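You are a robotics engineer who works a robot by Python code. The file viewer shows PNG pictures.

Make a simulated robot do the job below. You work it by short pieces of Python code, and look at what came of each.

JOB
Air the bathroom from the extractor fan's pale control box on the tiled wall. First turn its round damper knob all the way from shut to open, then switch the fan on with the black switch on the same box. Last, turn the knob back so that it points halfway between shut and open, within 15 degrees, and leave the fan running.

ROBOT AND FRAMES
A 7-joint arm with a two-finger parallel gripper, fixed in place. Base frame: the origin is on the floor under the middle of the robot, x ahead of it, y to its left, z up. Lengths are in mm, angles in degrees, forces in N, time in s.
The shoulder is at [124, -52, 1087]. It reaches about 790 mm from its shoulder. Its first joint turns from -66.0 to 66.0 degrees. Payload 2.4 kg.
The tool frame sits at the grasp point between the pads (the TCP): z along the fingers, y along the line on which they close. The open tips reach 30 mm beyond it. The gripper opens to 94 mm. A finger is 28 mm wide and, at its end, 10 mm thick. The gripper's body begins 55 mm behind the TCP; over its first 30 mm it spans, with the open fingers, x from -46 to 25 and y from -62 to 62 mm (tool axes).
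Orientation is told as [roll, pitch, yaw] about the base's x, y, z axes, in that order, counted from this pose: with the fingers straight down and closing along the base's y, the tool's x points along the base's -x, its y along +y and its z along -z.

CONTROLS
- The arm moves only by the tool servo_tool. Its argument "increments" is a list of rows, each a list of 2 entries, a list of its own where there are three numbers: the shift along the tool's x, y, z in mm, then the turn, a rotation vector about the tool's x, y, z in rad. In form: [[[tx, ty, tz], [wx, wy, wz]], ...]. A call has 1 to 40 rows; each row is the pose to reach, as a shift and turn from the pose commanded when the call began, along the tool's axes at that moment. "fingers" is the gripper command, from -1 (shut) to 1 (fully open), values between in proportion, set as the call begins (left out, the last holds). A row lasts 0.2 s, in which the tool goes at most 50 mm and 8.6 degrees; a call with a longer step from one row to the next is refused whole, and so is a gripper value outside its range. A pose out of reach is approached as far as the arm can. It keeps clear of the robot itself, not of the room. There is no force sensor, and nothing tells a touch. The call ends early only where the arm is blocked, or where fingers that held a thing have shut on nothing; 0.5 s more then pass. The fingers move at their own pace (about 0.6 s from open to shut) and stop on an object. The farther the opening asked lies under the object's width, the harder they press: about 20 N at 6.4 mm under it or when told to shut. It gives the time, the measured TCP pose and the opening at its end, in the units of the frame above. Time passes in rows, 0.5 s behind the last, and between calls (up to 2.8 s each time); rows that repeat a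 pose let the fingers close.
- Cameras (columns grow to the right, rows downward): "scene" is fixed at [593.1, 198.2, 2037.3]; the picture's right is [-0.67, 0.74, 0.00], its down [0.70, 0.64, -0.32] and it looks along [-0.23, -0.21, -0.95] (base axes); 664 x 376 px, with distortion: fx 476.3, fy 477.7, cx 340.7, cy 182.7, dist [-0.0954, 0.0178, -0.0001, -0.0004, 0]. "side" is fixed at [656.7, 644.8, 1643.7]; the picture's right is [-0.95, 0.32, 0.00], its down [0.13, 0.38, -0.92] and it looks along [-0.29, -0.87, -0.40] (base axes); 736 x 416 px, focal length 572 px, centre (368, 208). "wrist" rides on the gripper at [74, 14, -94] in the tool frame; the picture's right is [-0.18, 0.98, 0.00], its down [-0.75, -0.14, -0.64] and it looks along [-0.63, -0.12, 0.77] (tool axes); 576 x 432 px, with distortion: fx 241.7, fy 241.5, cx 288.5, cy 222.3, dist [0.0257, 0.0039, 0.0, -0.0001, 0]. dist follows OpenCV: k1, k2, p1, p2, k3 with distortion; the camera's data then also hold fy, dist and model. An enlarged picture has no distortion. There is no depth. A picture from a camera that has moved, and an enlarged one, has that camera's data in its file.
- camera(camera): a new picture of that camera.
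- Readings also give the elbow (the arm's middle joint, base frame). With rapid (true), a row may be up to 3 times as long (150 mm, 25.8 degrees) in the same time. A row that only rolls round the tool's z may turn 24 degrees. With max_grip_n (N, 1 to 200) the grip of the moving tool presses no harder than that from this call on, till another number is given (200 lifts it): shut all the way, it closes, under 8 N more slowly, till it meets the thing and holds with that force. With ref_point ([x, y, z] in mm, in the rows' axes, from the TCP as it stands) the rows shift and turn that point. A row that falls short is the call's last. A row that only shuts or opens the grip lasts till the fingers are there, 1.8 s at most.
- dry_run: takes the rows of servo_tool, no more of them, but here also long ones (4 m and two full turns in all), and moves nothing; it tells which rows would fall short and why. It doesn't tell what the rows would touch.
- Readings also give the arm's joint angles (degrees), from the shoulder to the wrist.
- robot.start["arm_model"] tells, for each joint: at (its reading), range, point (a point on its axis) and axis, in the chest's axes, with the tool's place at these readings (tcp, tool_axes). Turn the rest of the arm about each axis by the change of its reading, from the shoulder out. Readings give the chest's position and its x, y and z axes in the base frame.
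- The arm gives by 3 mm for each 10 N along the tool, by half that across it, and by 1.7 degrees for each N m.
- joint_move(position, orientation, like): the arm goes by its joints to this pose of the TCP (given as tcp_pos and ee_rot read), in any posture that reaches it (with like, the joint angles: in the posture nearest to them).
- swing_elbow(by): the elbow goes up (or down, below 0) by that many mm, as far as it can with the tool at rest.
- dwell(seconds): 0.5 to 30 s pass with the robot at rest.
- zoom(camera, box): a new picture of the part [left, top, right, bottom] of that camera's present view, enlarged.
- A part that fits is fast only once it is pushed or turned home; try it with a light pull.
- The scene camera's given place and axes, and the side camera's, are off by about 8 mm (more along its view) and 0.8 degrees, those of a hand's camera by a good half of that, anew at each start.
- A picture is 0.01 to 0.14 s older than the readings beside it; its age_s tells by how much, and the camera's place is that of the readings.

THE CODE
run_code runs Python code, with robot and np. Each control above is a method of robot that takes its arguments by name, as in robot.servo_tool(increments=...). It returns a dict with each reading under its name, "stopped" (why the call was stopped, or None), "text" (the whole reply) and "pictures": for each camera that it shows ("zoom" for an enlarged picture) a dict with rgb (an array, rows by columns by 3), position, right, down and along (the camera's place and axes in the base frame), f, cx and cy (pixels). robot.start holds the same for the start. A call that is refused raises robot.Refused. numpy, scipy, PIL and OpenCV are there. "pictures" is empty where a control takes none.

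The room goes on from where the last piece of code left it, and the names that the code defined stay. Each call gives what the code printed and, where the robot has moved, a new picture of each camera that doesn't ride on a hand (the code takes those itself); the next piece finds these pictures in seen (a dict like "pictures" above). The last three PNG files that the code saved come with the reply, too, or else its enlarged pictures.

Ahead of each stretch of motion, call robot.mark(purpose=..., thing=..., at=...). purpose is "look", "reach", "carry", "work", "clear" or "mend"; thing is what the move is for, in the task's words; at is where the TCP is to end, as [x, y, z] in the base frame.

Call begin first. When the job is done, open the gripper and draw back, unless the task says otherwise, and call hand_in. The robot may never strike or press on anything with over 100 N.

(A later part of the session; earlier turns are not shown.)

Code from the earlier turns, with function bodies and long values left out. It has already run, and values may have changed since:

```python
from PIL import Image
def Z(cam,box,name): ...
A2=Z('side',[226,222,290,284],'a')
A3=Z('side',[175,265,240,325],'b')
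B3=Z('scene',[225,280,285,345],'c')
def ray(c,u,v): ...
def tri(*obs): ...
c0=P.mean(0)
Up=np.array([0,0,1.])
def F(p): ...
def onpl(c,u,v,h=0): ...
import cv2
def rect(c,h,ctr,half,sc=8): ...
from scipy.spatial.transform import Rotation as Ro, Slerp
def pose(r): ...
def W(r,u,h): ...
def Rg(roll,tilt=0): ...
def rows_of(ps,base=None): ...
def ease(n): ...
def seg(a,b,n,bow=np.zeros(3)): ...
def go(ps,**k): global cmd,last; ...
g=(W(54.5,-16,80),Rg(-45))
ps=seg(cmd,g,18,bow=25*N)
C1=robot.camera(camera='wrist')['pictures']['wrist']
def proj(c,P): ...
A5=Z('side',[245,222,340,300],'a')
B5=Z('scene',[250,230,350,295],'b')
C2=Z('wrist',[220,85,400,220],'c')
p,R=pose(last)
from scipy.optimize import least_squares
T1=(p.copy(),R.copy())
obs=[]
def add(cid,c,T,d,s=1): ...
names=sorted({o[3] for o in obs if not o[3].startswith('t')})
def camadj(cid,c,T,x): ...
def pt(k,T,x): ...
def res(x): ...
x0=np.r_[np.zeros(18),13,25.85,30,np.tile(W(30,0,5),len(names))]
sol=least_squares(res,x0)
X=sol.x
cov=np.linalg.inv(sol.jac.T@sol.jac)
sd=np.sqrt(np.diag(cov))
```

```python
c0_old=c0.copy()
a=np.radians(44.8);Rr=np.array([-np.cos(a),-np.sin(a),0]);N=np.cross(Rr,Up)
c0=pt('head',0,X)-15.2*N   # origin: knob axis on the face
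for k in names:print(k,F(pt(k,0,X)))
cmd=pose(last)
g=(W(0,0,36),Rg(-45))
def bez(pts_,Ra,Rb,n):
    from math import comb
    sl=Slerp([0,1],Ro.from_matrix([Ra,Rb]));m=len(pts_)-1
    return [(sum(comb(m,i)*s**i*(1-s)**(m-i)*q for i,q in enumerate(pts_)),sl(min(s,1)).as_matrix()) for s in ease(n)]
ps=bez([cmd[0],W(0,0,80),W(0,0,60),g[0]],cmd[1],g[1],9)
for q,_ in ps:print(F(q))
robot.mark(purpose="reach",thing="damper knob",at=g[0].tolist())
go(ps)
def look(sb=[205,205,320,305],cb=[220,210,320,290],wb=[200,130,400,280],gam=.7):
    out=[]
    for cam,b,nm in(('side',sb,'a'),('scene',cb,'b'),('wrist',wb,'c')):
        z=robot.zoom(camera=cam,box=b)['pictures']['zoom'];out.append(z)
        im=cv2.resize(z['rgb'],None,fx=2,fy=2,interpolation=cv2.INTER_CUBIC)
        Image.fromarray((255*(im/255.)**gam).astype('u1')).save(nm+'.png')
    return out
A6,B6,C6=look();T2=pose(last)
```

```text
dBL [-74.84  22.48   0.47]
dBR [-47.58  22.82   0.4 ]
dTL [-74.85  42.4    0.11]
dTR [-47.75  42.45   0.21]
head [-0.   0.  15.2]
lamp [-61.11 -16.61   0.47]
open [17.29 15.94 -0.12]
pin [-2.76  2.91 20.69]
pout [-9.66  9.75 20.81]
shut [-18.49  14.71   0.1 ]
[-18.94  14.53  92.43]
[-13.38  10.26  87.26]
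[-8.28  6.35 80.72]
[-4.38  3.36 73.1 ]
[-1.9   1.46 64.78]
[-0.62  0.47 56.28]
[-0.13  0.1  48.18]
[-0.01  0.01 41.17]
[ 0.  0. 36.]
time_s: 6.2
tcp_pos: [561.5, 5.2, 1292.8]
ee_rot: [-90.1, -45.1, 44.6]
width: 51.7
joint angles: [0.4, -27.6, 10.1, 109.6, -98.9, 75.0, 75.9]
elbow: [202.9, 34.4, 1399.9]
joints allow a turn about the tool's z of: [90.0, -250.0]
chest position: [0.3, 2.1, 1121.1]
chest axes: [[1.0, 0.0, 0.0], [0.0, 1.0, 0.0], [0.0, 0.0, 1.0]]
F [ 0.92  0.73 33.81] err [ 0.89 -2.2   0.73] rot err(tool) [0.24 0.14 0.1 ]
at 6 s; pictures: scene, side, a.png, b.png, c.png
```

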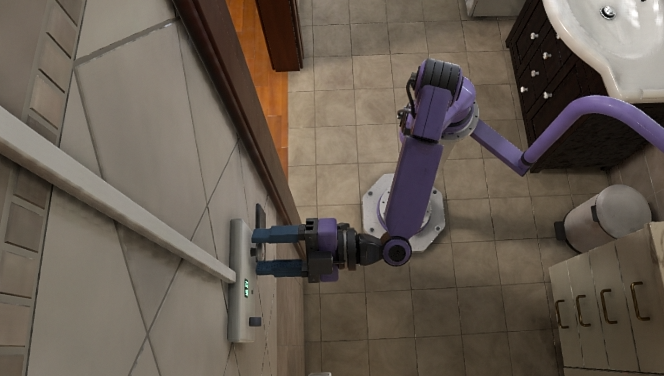

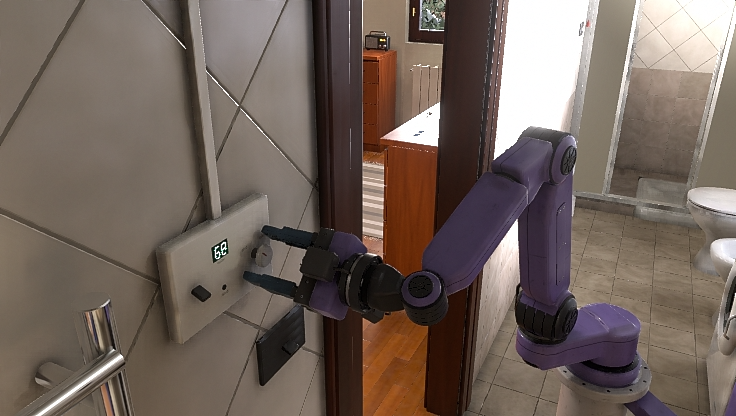

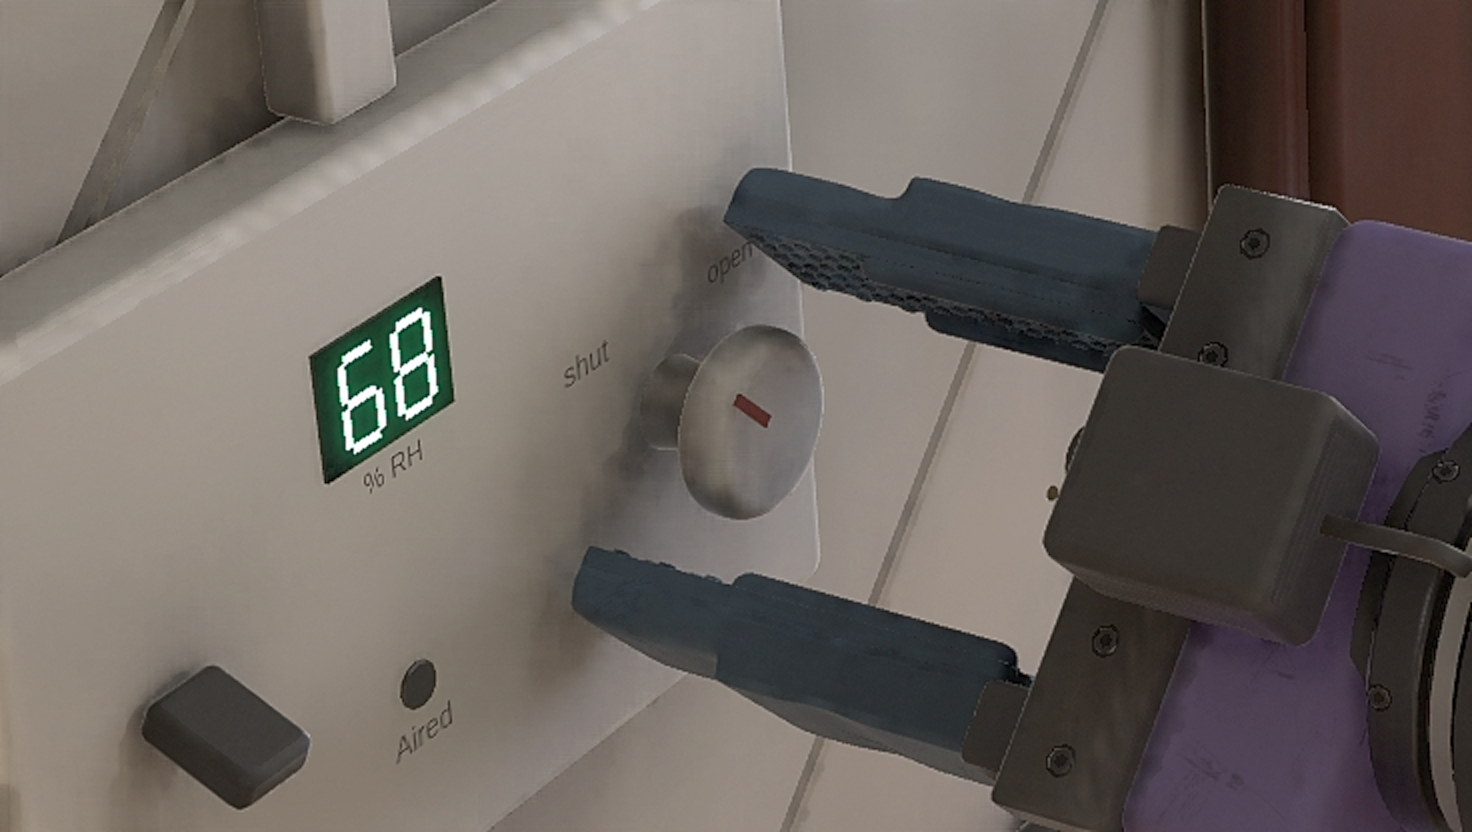

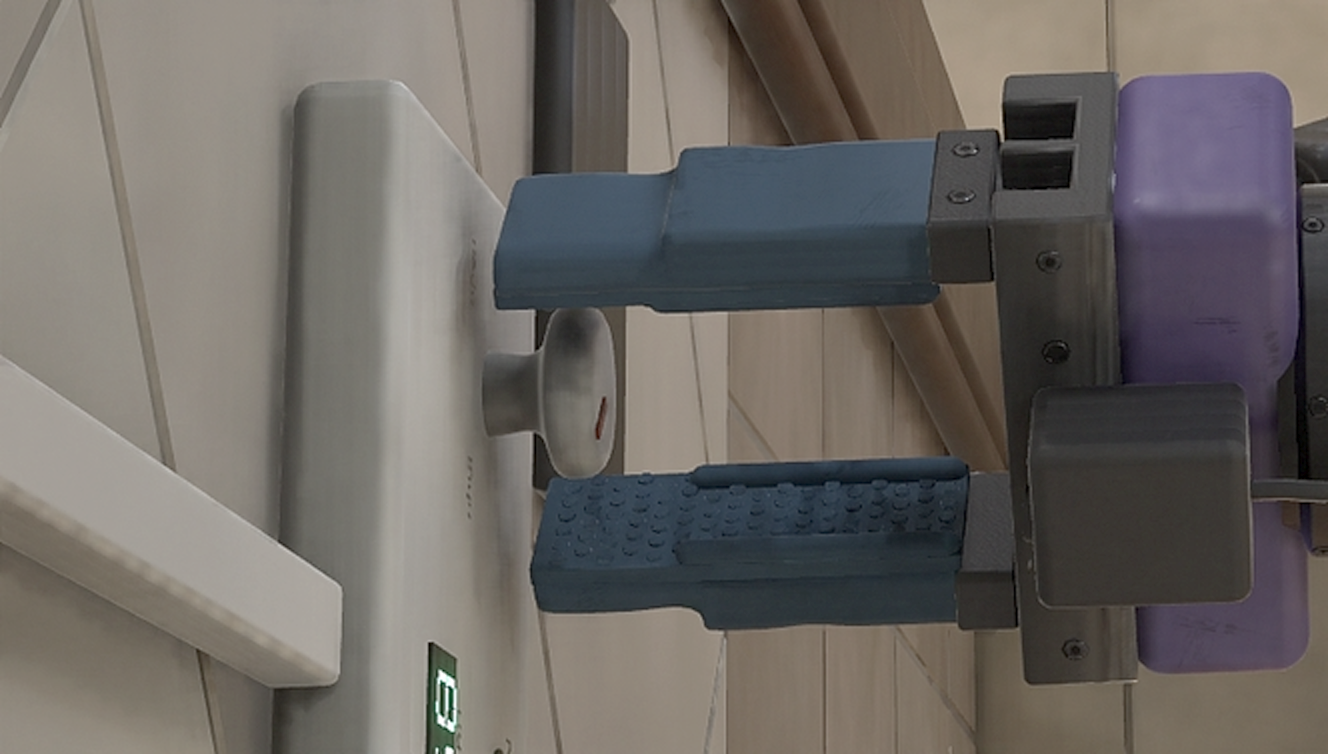

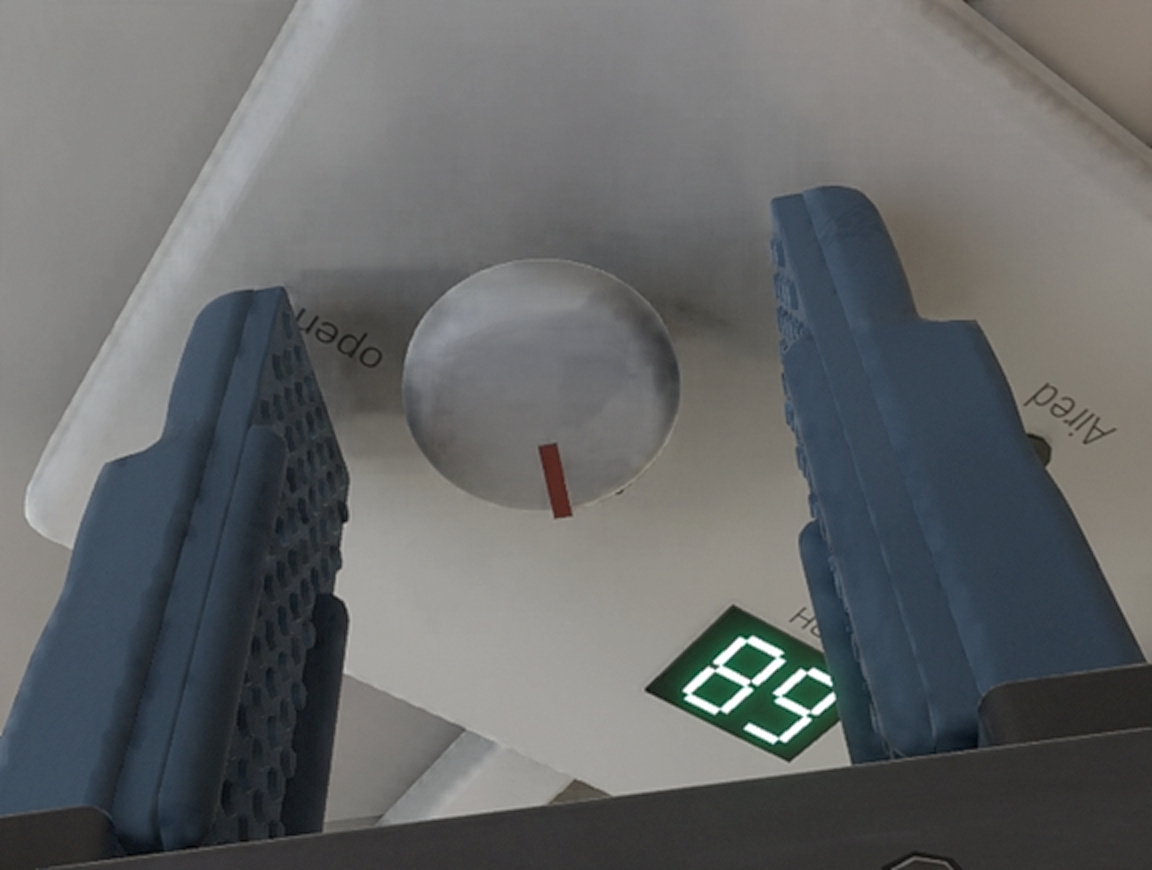

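```python
a6,b6,c6=camadj(0,A6,T2,X),camadj(1,B6,T2,X),camadj(2,C6,T2,X)
t1,e1=tri((a6,724/2,219/2),(b6,496/2,307/2));t2,e2=tri((a6,589/2,548/2),(b6,531/2,567/2))
print(F(t1),F(t2),e1,e2)
tc=(t1+t2)/2+T2[1]@[X[18],0,-X[20]];print('TCP seen',F(tc))
def onpl(c,u,v,h=0):
    p,d=ray(c,u,v);s=(h-(p-c0)@N)/(d@N);return p+s*d
for k,(u,v,h) in dict(head=(541,385,15.2),pin=(547,445,20.7),pout=(563,517,20.8),dBR=(734,604,.3),dTR=(644,690,.3),dTL=(789,762,.3)).items():print(k,F(onpl(c6,u/2,v/2,h))-F(pt(k,0,X)))
```

```text
[ 8.51 28.45  6.37] [-28.39  -9.64   6.08] [0.1259875425671521, 0.12598754256733546] [0.21796325432041874, 0.2179632543202327]
TCP seen [-0.72 -0.03 36.54]
head [-0.72 -1.24 -0.  ]
pin [-0.59 -1.32  0.01]
pout [-0.64 -1.27 -0.01]
dBR [-0.63 -1.68 -0.1 ]
dTR [-0.57 -1.35  0.09]
dTL [-0.78 -1.18  0.19]
at 6 s; pictures: none, as the robot has not moved
```

```python
robot.mark(purpose="work",thing="damper knob",at=cmd[0].tolist())
go([cmd],fingers=-1,max_grip_n=15)
if 22<last['width']<33:
    go(seg(cmd,(cmd[0],Rg(50)),12))
A7,B7,C7=look();T3=pose(last)
```

```text
time_s: 8.0
tcp_pos: [561.4, 4.8, 1293.0]
ee_rot: [-90.1, -44.9, 44.6]
width: 30.0
joint angles: [0.5, -27.6, 10.1, 109.6, -98.9, 75.1, 75.9]
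elbow: [202.9, 34.4, 1399.9]
joints allow a turn about the tool's z of: [90.0, -250.0]
chest position: [0.3, 2.1, 1121.1]
chest axes: [[1.0, 0.0, 0.0], [0.0, 1.0, 0.0], [0.0, 0.0, 1.0]]
F [ 1.27  0.93 33.6 ] err [ 0.79 -2.6   0.93] rot err(tool) [ 0.24  0.14 -0.1 ]
time_s: 10.8
tcp_pos: [561.3, 4.7, 1292.4]
ee_rot: [90.4, -40.3, -135.4]
width: 29.9
joint angles: [3.9, -32.3, 10.8, 108.9, -98.4, 76.0, 170.3]
elbow: [203.6, 28.6, 1401.7]
joints allow a turn about the tool's z of: [0.0, -340.0]
chest position: [0.3, 2.1, 1121.1]
chest axes: [[1.0, 0.0, 0.0], [0.0, 1.0, 0.0], [0.0, 0.0, 1.0]]
F [ 1.41  0.33 33.6 ] err [ 0.69 -2.7   0.33] rot err(tool) [-0.27 -0.15 -0.3 ]
at 11 s; pictures: scene, side, a.png, b.png, c.png
```

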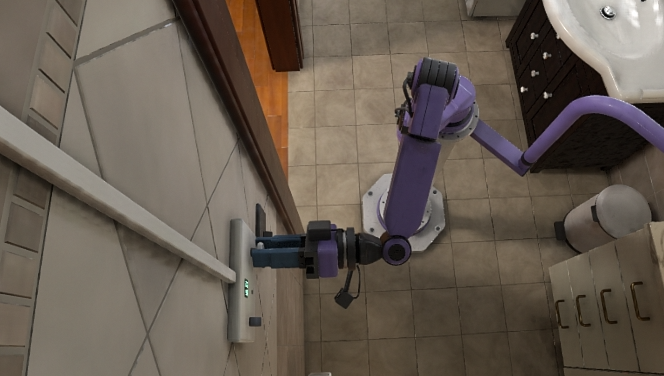

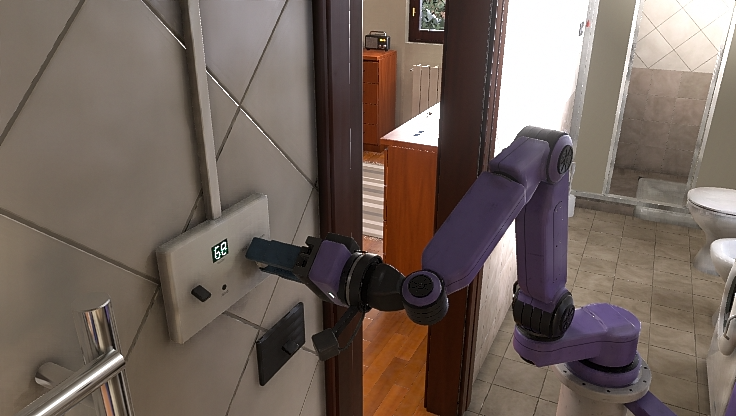

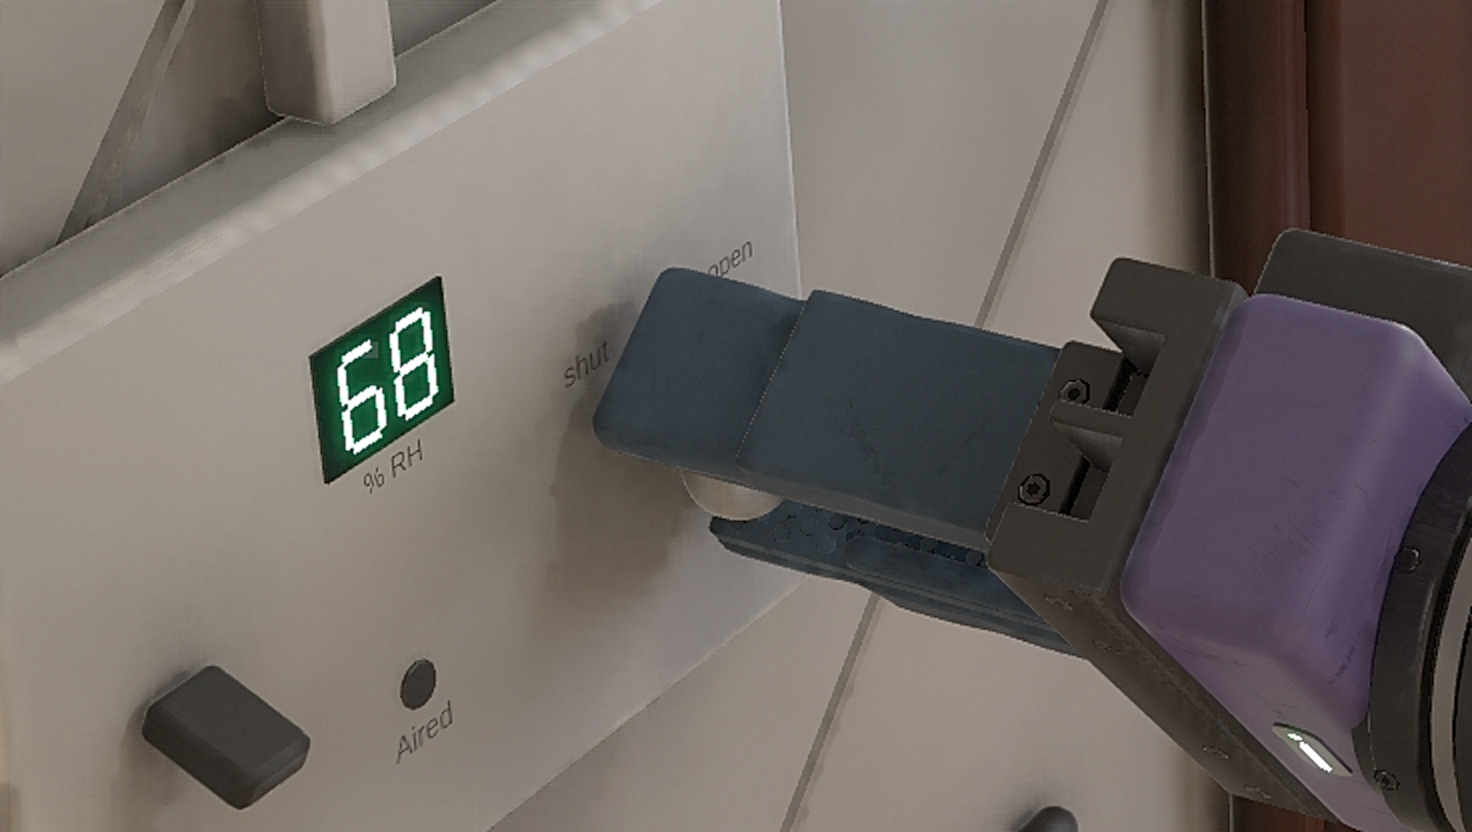

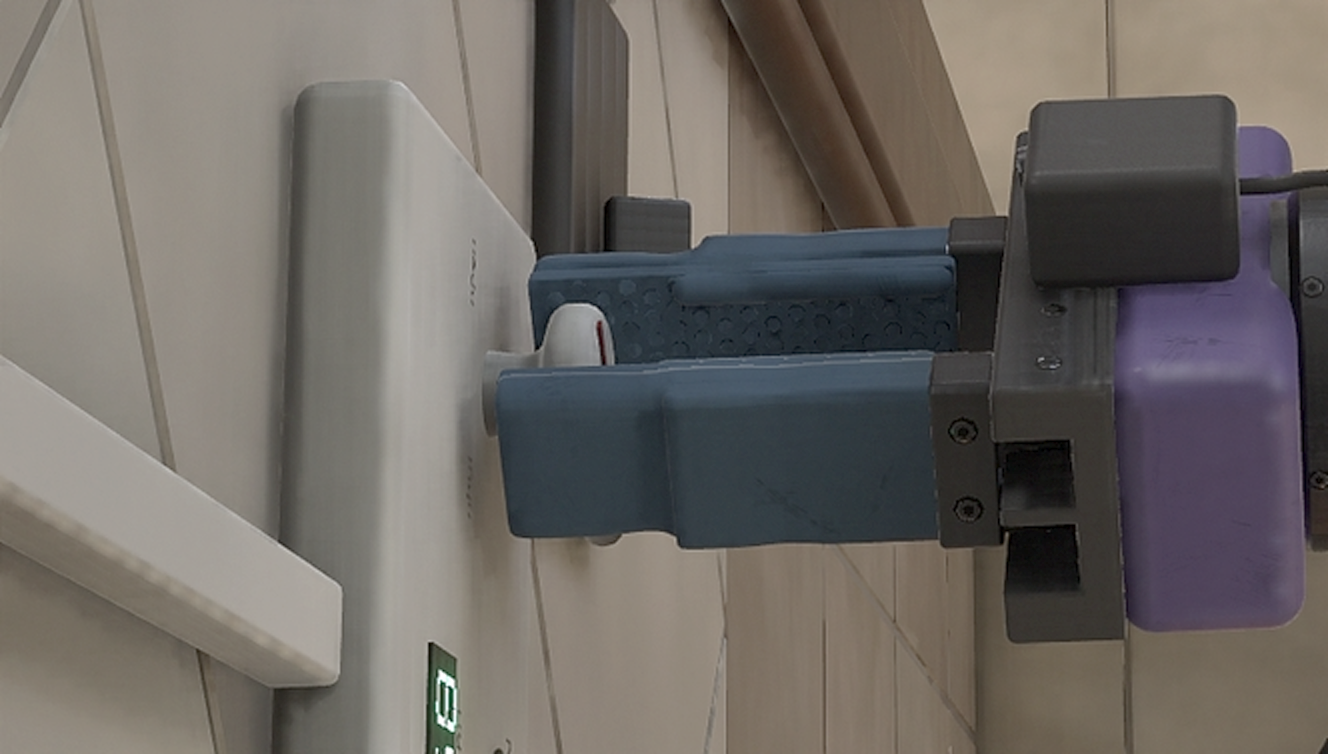

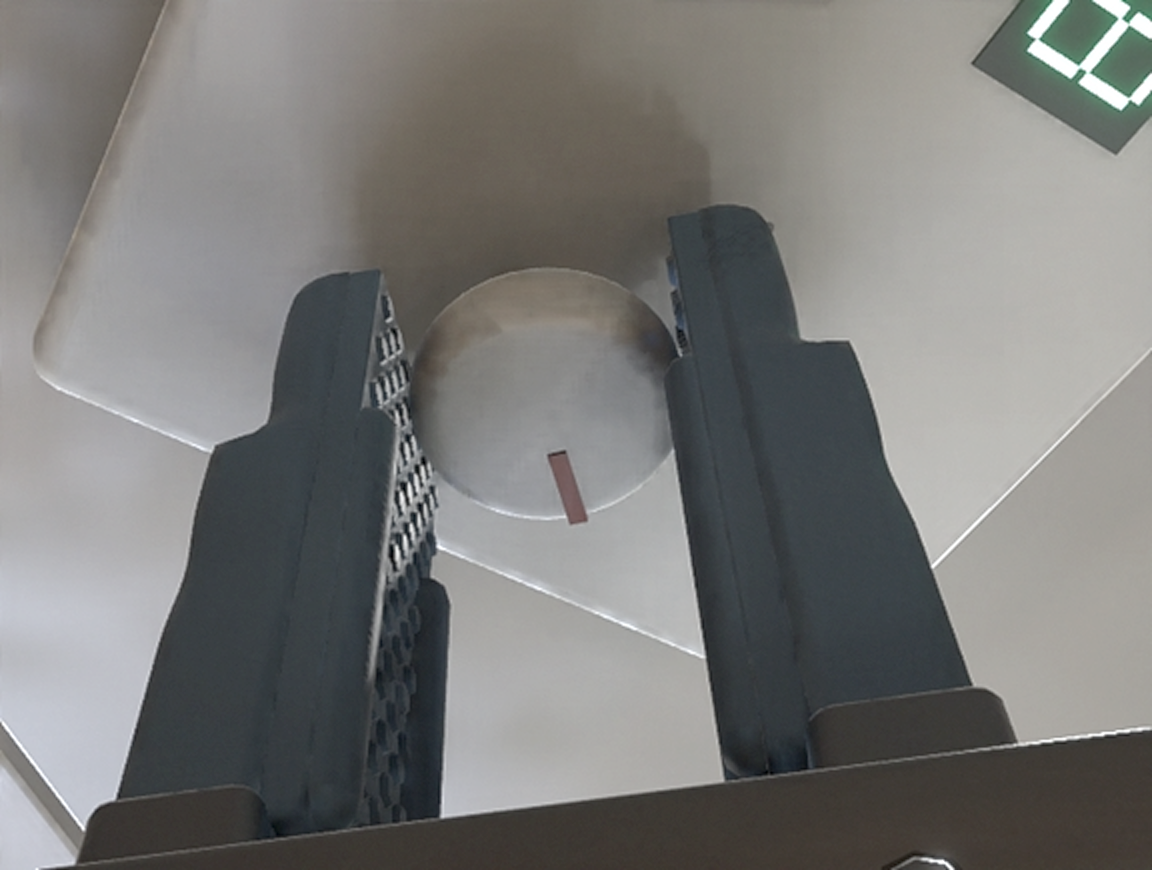

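```python
def ang(c,pi,po,s=2):
    a=F(onpl(c,pi[0]/s,pi[1]/s,20.7));b=F(onpl(c,po[0]/s,po[1]/s,20.7));d=b-a
    return np.degrees(np.arctan2(d[0],d[1])),a,b
print(ang(c6,(547,445),(563,517)))
c7=camadj(2,C7,T3,X);print(ang(c7,(557,455),(578.5,523)))
a3,b3=camadj(0,A3,T1,X),camadj(1,B3,T1,X)
for n,o in dict(tbr=((a3,310,139),(b3,303,214)),tbl=((a3,262,176),(b3,302,264)),ttr=((a3,391,197),(b3,366,213)),ttl=((a3,340,231),(b3,365,264))).items():print(n,F(tri(*o)[0]))
C8=Z('wrist',[250,190,350,265],'a')
C9=robot.camera(camera='wrist')['pictures']['wrist'];Image.fromarray(C9['rgb']).resize((1152,864),Image.LANCZOS).save('b.png')
A9=Z('side',[181,276,221,310],'c');Image.fromarray((255*(A9['rgb']/255.)**.5).astype('u1')).save('c.png')
```

```text
(np.float64(-45.171608999633406), array([-3.35,  1.59, 20.7 ]), array([-10.35,   8.55,  20.7 ]))
(np.float64(45.140511124879566), array([ 3.47,  4.42, 20.7 ]), array([10.28, 11.19, 20.7 ]))
tbr [-102.01    8.61    1.76]
tbl [-114.44    8.65    2.29]
ttr [-101.95    2.22   17.5 ]
ttl [-114.89    3.32   18.01]
a {'position': array([ 540.6,  118.5, 1254.3]), 'right': array([0.35, 0.35, 0.87]), 'down': array([-0.93, -0.01,  0.38]), 'along': array([ 0.14, -0.94,  0.32]), 'f': 1394.4, 'cx': 221.8, 'cy': 187.4, 'age_s': 0.025} (435, 576, 3)
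c {'position': array([ 656.7,  644.8, 1643.7]), 'right': array([-0.95,  0.32,  0.  ]), 'down': array([ 0.13,  0.38, -0.92]), 'along': array([-0.29, -0.87, -0.4 ]), 'f': 6992.2, 'cx': 2411.3, 'cy': -832.0, 'age_s': 0.118} (416, 736, 3)
at 11 s; pictures: a.png, b.png, c.png
```

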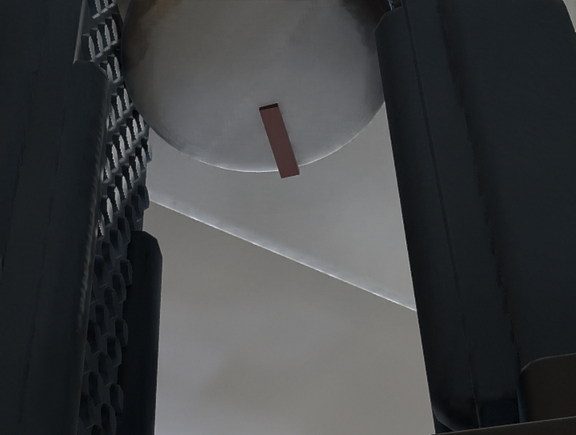

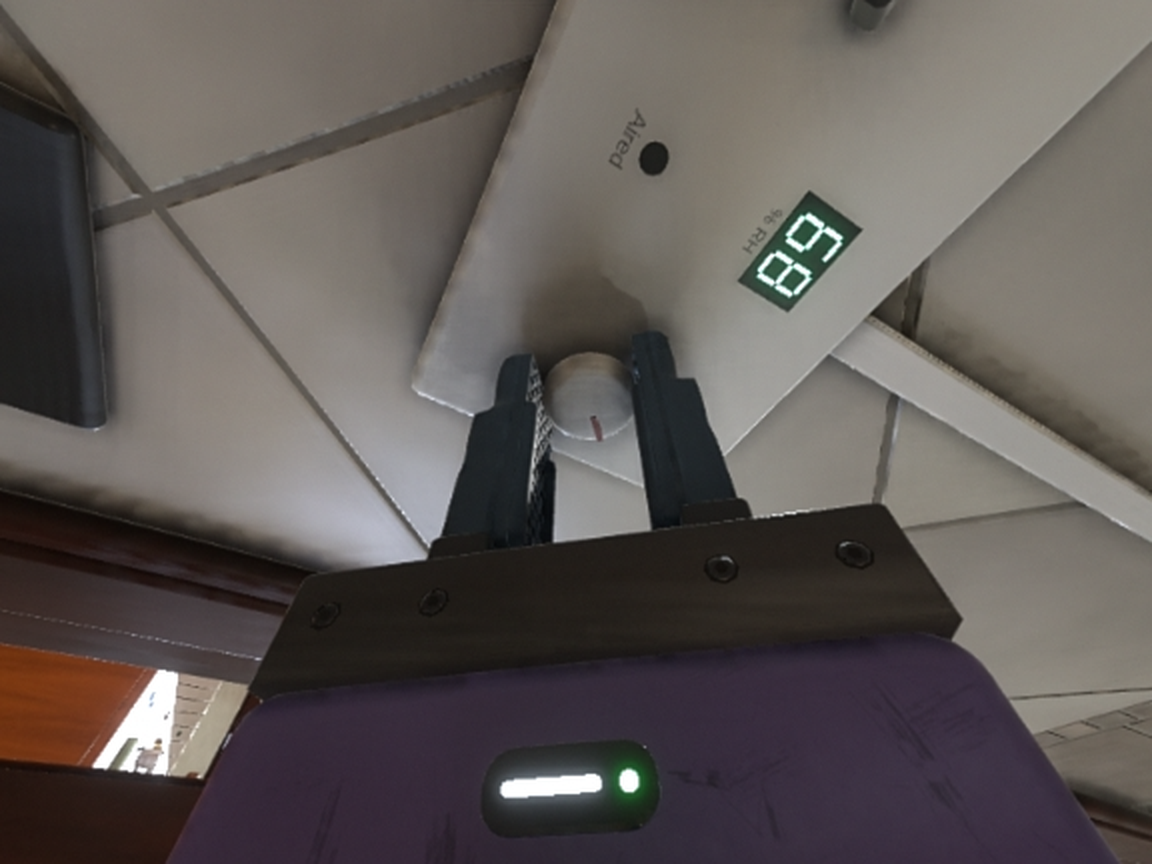

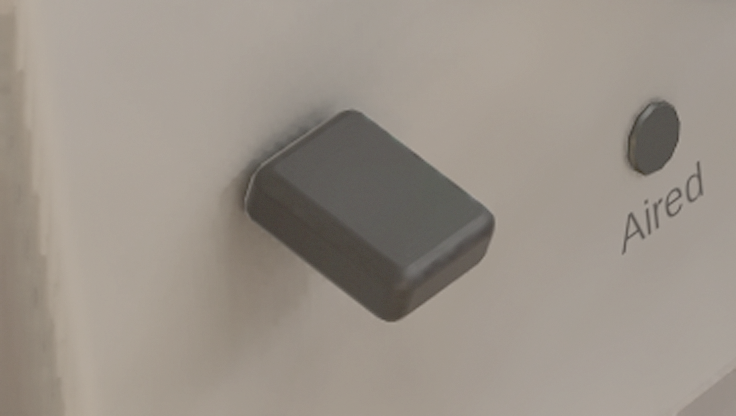

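```python
a9=camadj(0,A9,T1,X)
def onr(c,u,v,r):
    p,d=ray(c,u,v);s=(r-(p-c0)@Rr)/(d@Rr);return F(p+s*d)
for uv in((390,321),(405,272),(250,218),(262,170)):print(uv,onr(a9,*uv,-114.6))
robot.mark(purpose="clear",thing="damper knob",at=W(0,0,62).tolist())
go([cmd],fingers=0.0)
go(seg(cmd,(W(0,0,62),Rg(44)),3))
g=(W(-108,-26,39),Rg(0))
ps=bez([cmd[0],W(-30,-8,72),W(-108,-28,72),g[0]],cmd[1],g[1],10)
robot.mark(purpose="reach",thing="black fan switch",at=g[0].tolist())
go(ps,fingers=-1)
A10,B10,C10=look(sb=[170,265,260,345],cb=[220,285,320,355]);T4=pose(last)
```

```text
(390, 321) [-114.6    -2.27   16.51]
(405, 272) [-114.6     3.59   19.05]
(250, 218) [-114.6     4.07    1.2 ]
(262, 170) [-114.6     9.72    3.46]
time_s: 11.6
tcp_pos: [560.2, 3.8, 1291.2]
ee_rot: [90.3, -40.0, -135.5]
width: 46.6
joint angles: [4.0, -32.3, 10.7, 109.2, -98.5, 76.1, 171.0]
elbow: [205.7, 29.2, 1397.8]
joints allow a turn about the tool's z of: [0.0, -340.0]
chest position: [0.3, 2.1, 1121.1]
chest axes: [[1.0, 0.0, 0.0], [0.0, 1.0, 0.0], [0.0, 0.0, 1.0]]
F [ 2.83 -0.87 33.73] err [-0.41 -3.6  -0.87] rot err(tool) [-0.11 -0.23 -0.  ]
time_s: 12.5
tcp_pos: [542.0, 25.0, 1293.0]
ee_rot: [90.0, -45.9, -135.2]
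width: 46.6
joint angles: [1.4, -33.5, 9.0, 111.2, -96.5, 79.0, 164.8]
elbow: [197.7, 34.0, 1404.1]
joints allow a turn about the tool's z of: [10.0, -330.0]
chest position: [0.3, 2.1, 1121.1]
chest axes: [[1.0, 0.0, 0.0], [0.0, 1.0, 0.0], [0.0, 0.0, 1.0]]
F [ 0.8   0.93 61.6 ] err [-0.29 -0.85  0.93] rot err(tool) [0.  0.  0.1]
time_s: 14.9
tcp_pos: [635.1, 82.5, 1266.5]
ee_rot: [-149.3, -89.8, 103.8]
width: 0.0
joint angles: [-5.5, -24.6, 29.8, 86.1, -96.4, 77.3, 116.6]
elbow: [276.5, 97.7, 1361.0]
joints allow a turn about the tool's z of: [60.0, -290.0]
chest position: [0.3, 2.1, 1121.1]
chest axes: [[1.0, 0.0, 0.0], [0.0, 1.0, 0.0], [0.0, 0.0, 1.0]]
F [-105.77  -25.57   36.8 ] err [-0.03 -3.13  0.43] rot err(tool) [ 0.3  -0.17 -0.1 ]
at 15 s; pictures: scene, side, a.png, b.png, c.png
```

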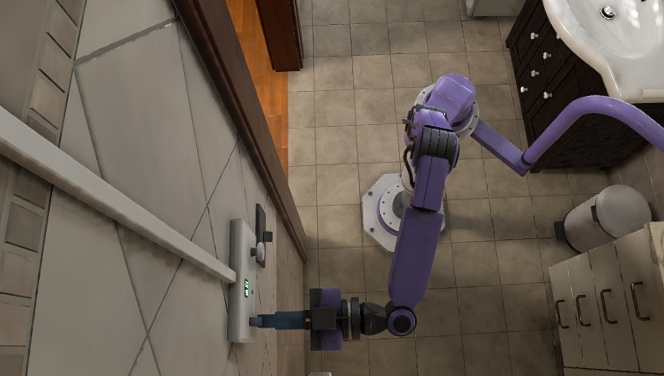

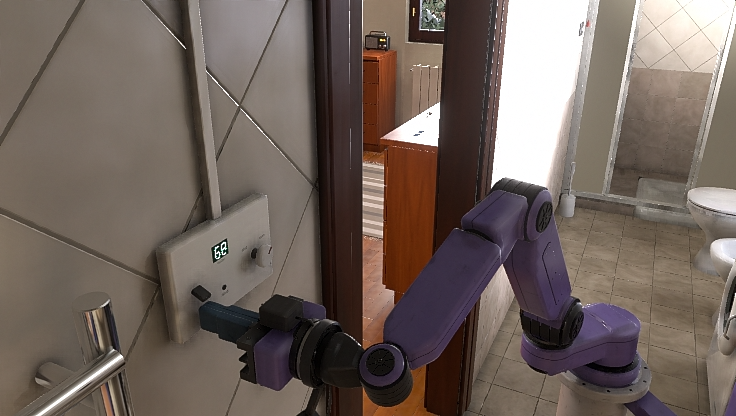

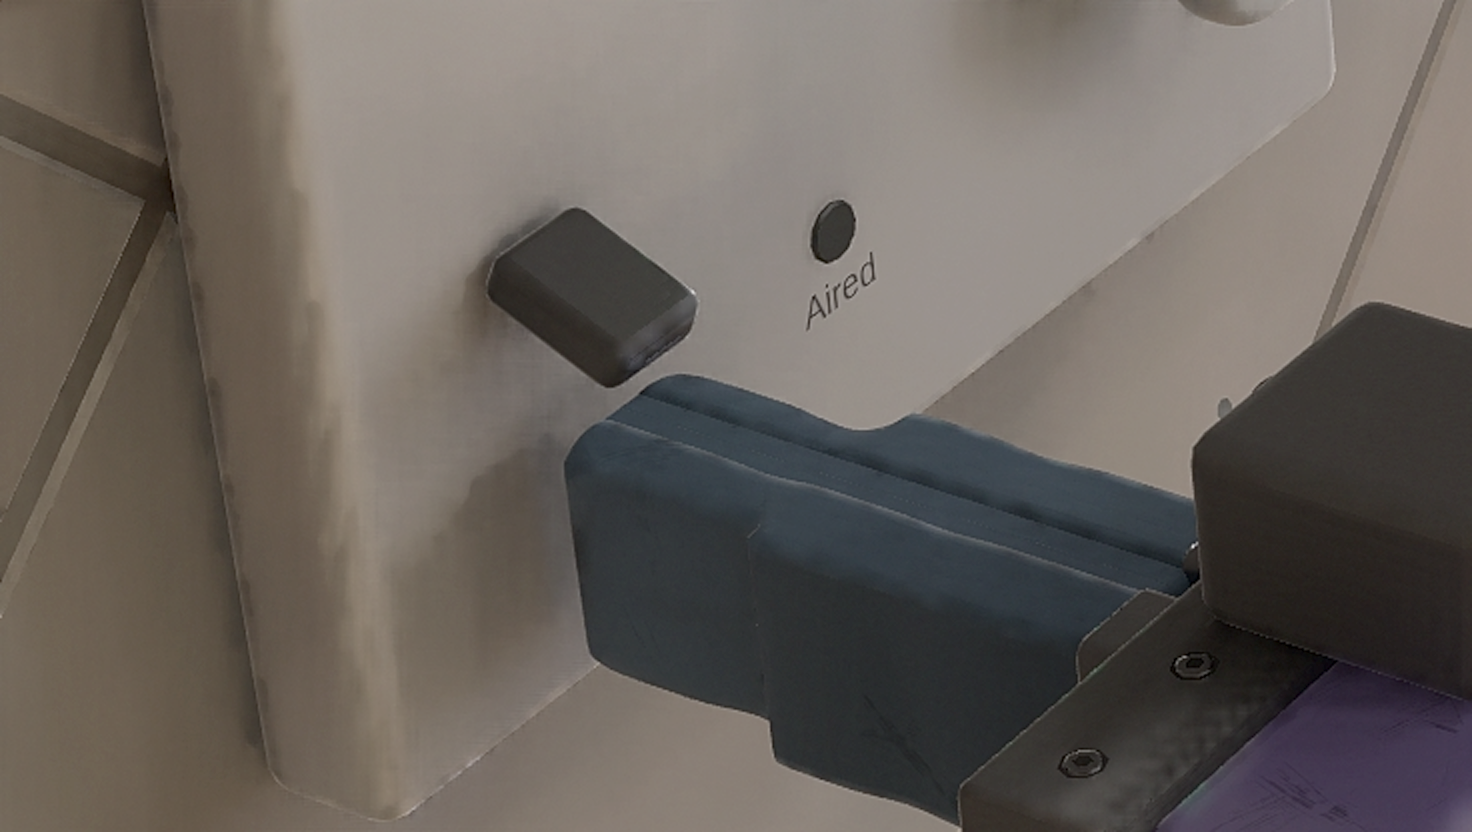

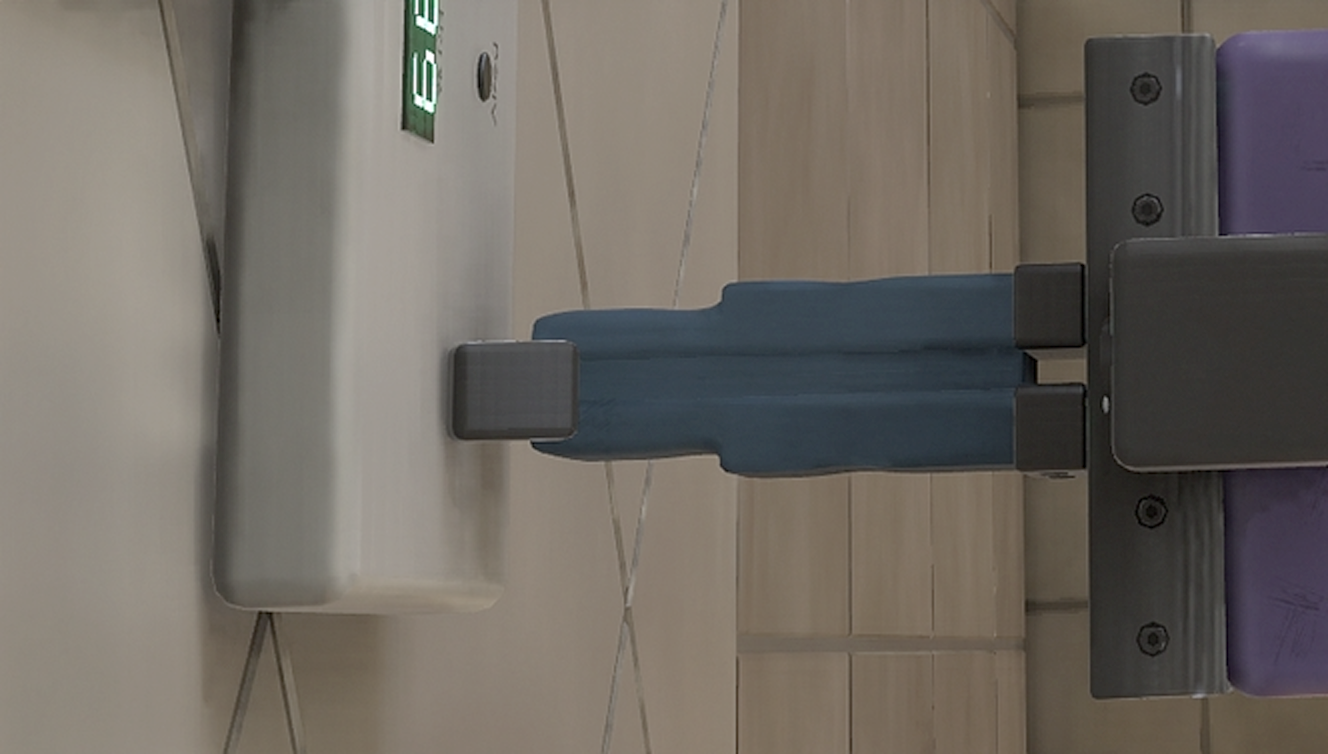

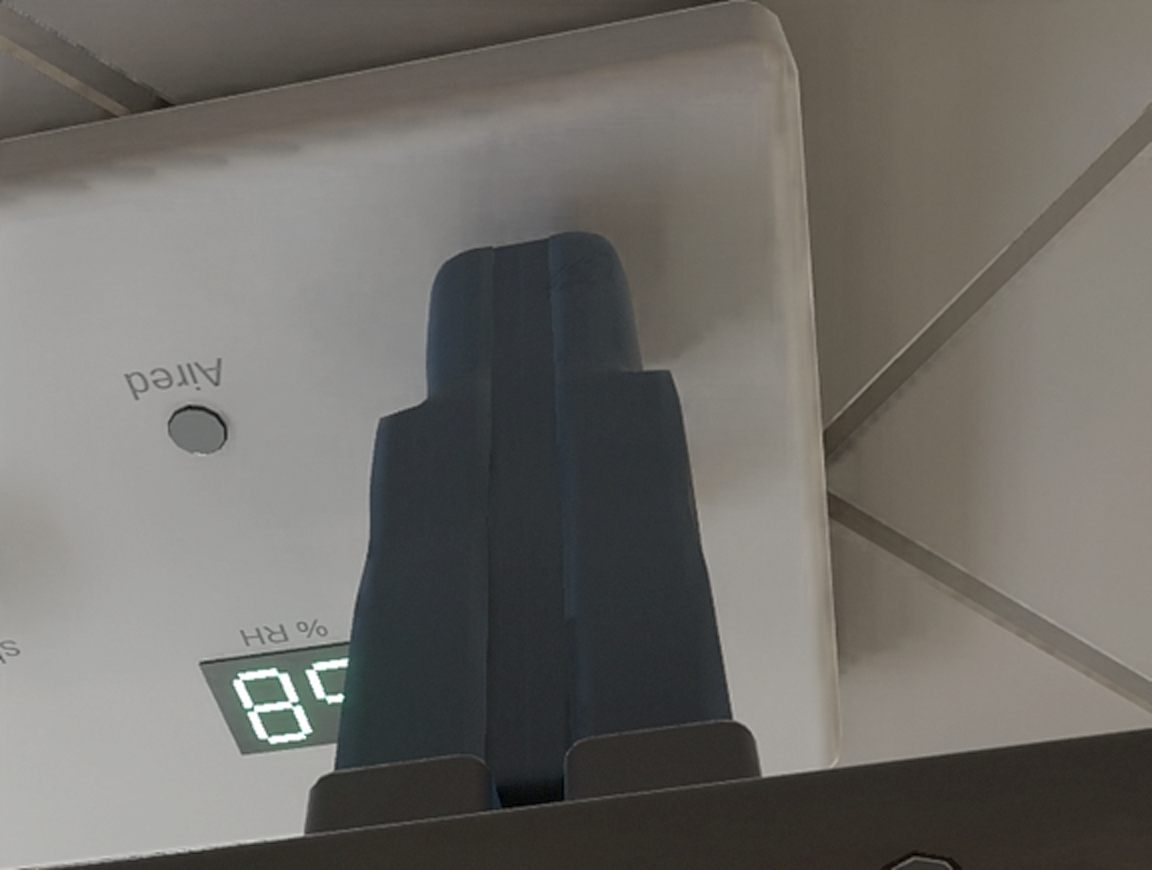

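```python
a10,b10=camadj(0,A10,T4,X),camadj(1,B10,T4,X)
x,e=tri((a10,625/2,407/2),(b10,531/2,381/2));print(F(x),e)
A11=Z('side',[226,222,290,284],'a')
```

```text
[-106.06  -11.78    9.41] [0.30241040766170235, 0.3024104076616212]
a {'position': array([ 656.7,  644.8, 1643.7]), 'right': array([-0.95,  0.32,  0.  ]), 'down': array([ 0.13,  0.38, -0.92]), 'along': array([-0.29, -0.87, -0.4 ]), 'f': 3834.4, 'cx': 1106.1, 'cy': -93.9, 'age_s': 0.104} (416, 736, 3)
at 15 s; pictures: a.png
```

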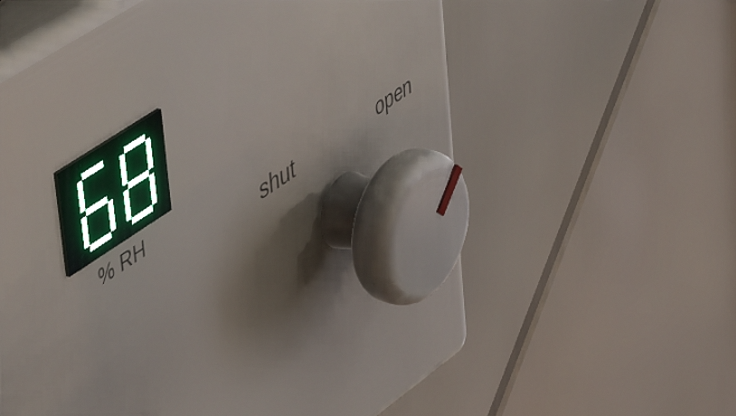

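```python
print(ang(camadj(0,A11,T4,X),(442,213),(459,168),1))
g=(W(-108.5,-8.7,39),Rg(0))
robot.mark(purpose="work",thing="black fan switch",at=g[0].tolist())
go(seg(cmd,g,6))
A12,B12,C12=look(sb=[170,230,290,335],cb=[220,285,320,355]);T5=pose(last)
```

```text
(np.float64(42.6147347679142), array([ 2.53,  3.01, 20.7 ]), array([ 8.63,  9.64, 20.7 ]))
time_s: 16.5
tcp_pos: [634.6, 81.8, 1284.4]
ee_rot: [125.1, -89.9, -170.6]
width: 0.0
joint angles: [-5.8, -24.3, 28.4, 84.4, -95.7, 76.9, 113.6]
elbow: [270.2, 96.5, 1363.0]
joints allow a turn about the tool's z of: [60.0, -280.0]
chest position: [0.3, 2.1, 1121.1]
chest axes: [[1.0, 0.0, 0.0], [0.0, 1.0, 0.0], [0.0, 0.0, 1.0]]
F [-104.92   -7.67   36.65] err [-0.88 -4.18  1.03] rot err(tool) [ 0.3  -0.06  0.08]
at 20 s; pictures: scene, side, a.png, b.png, c.png
```

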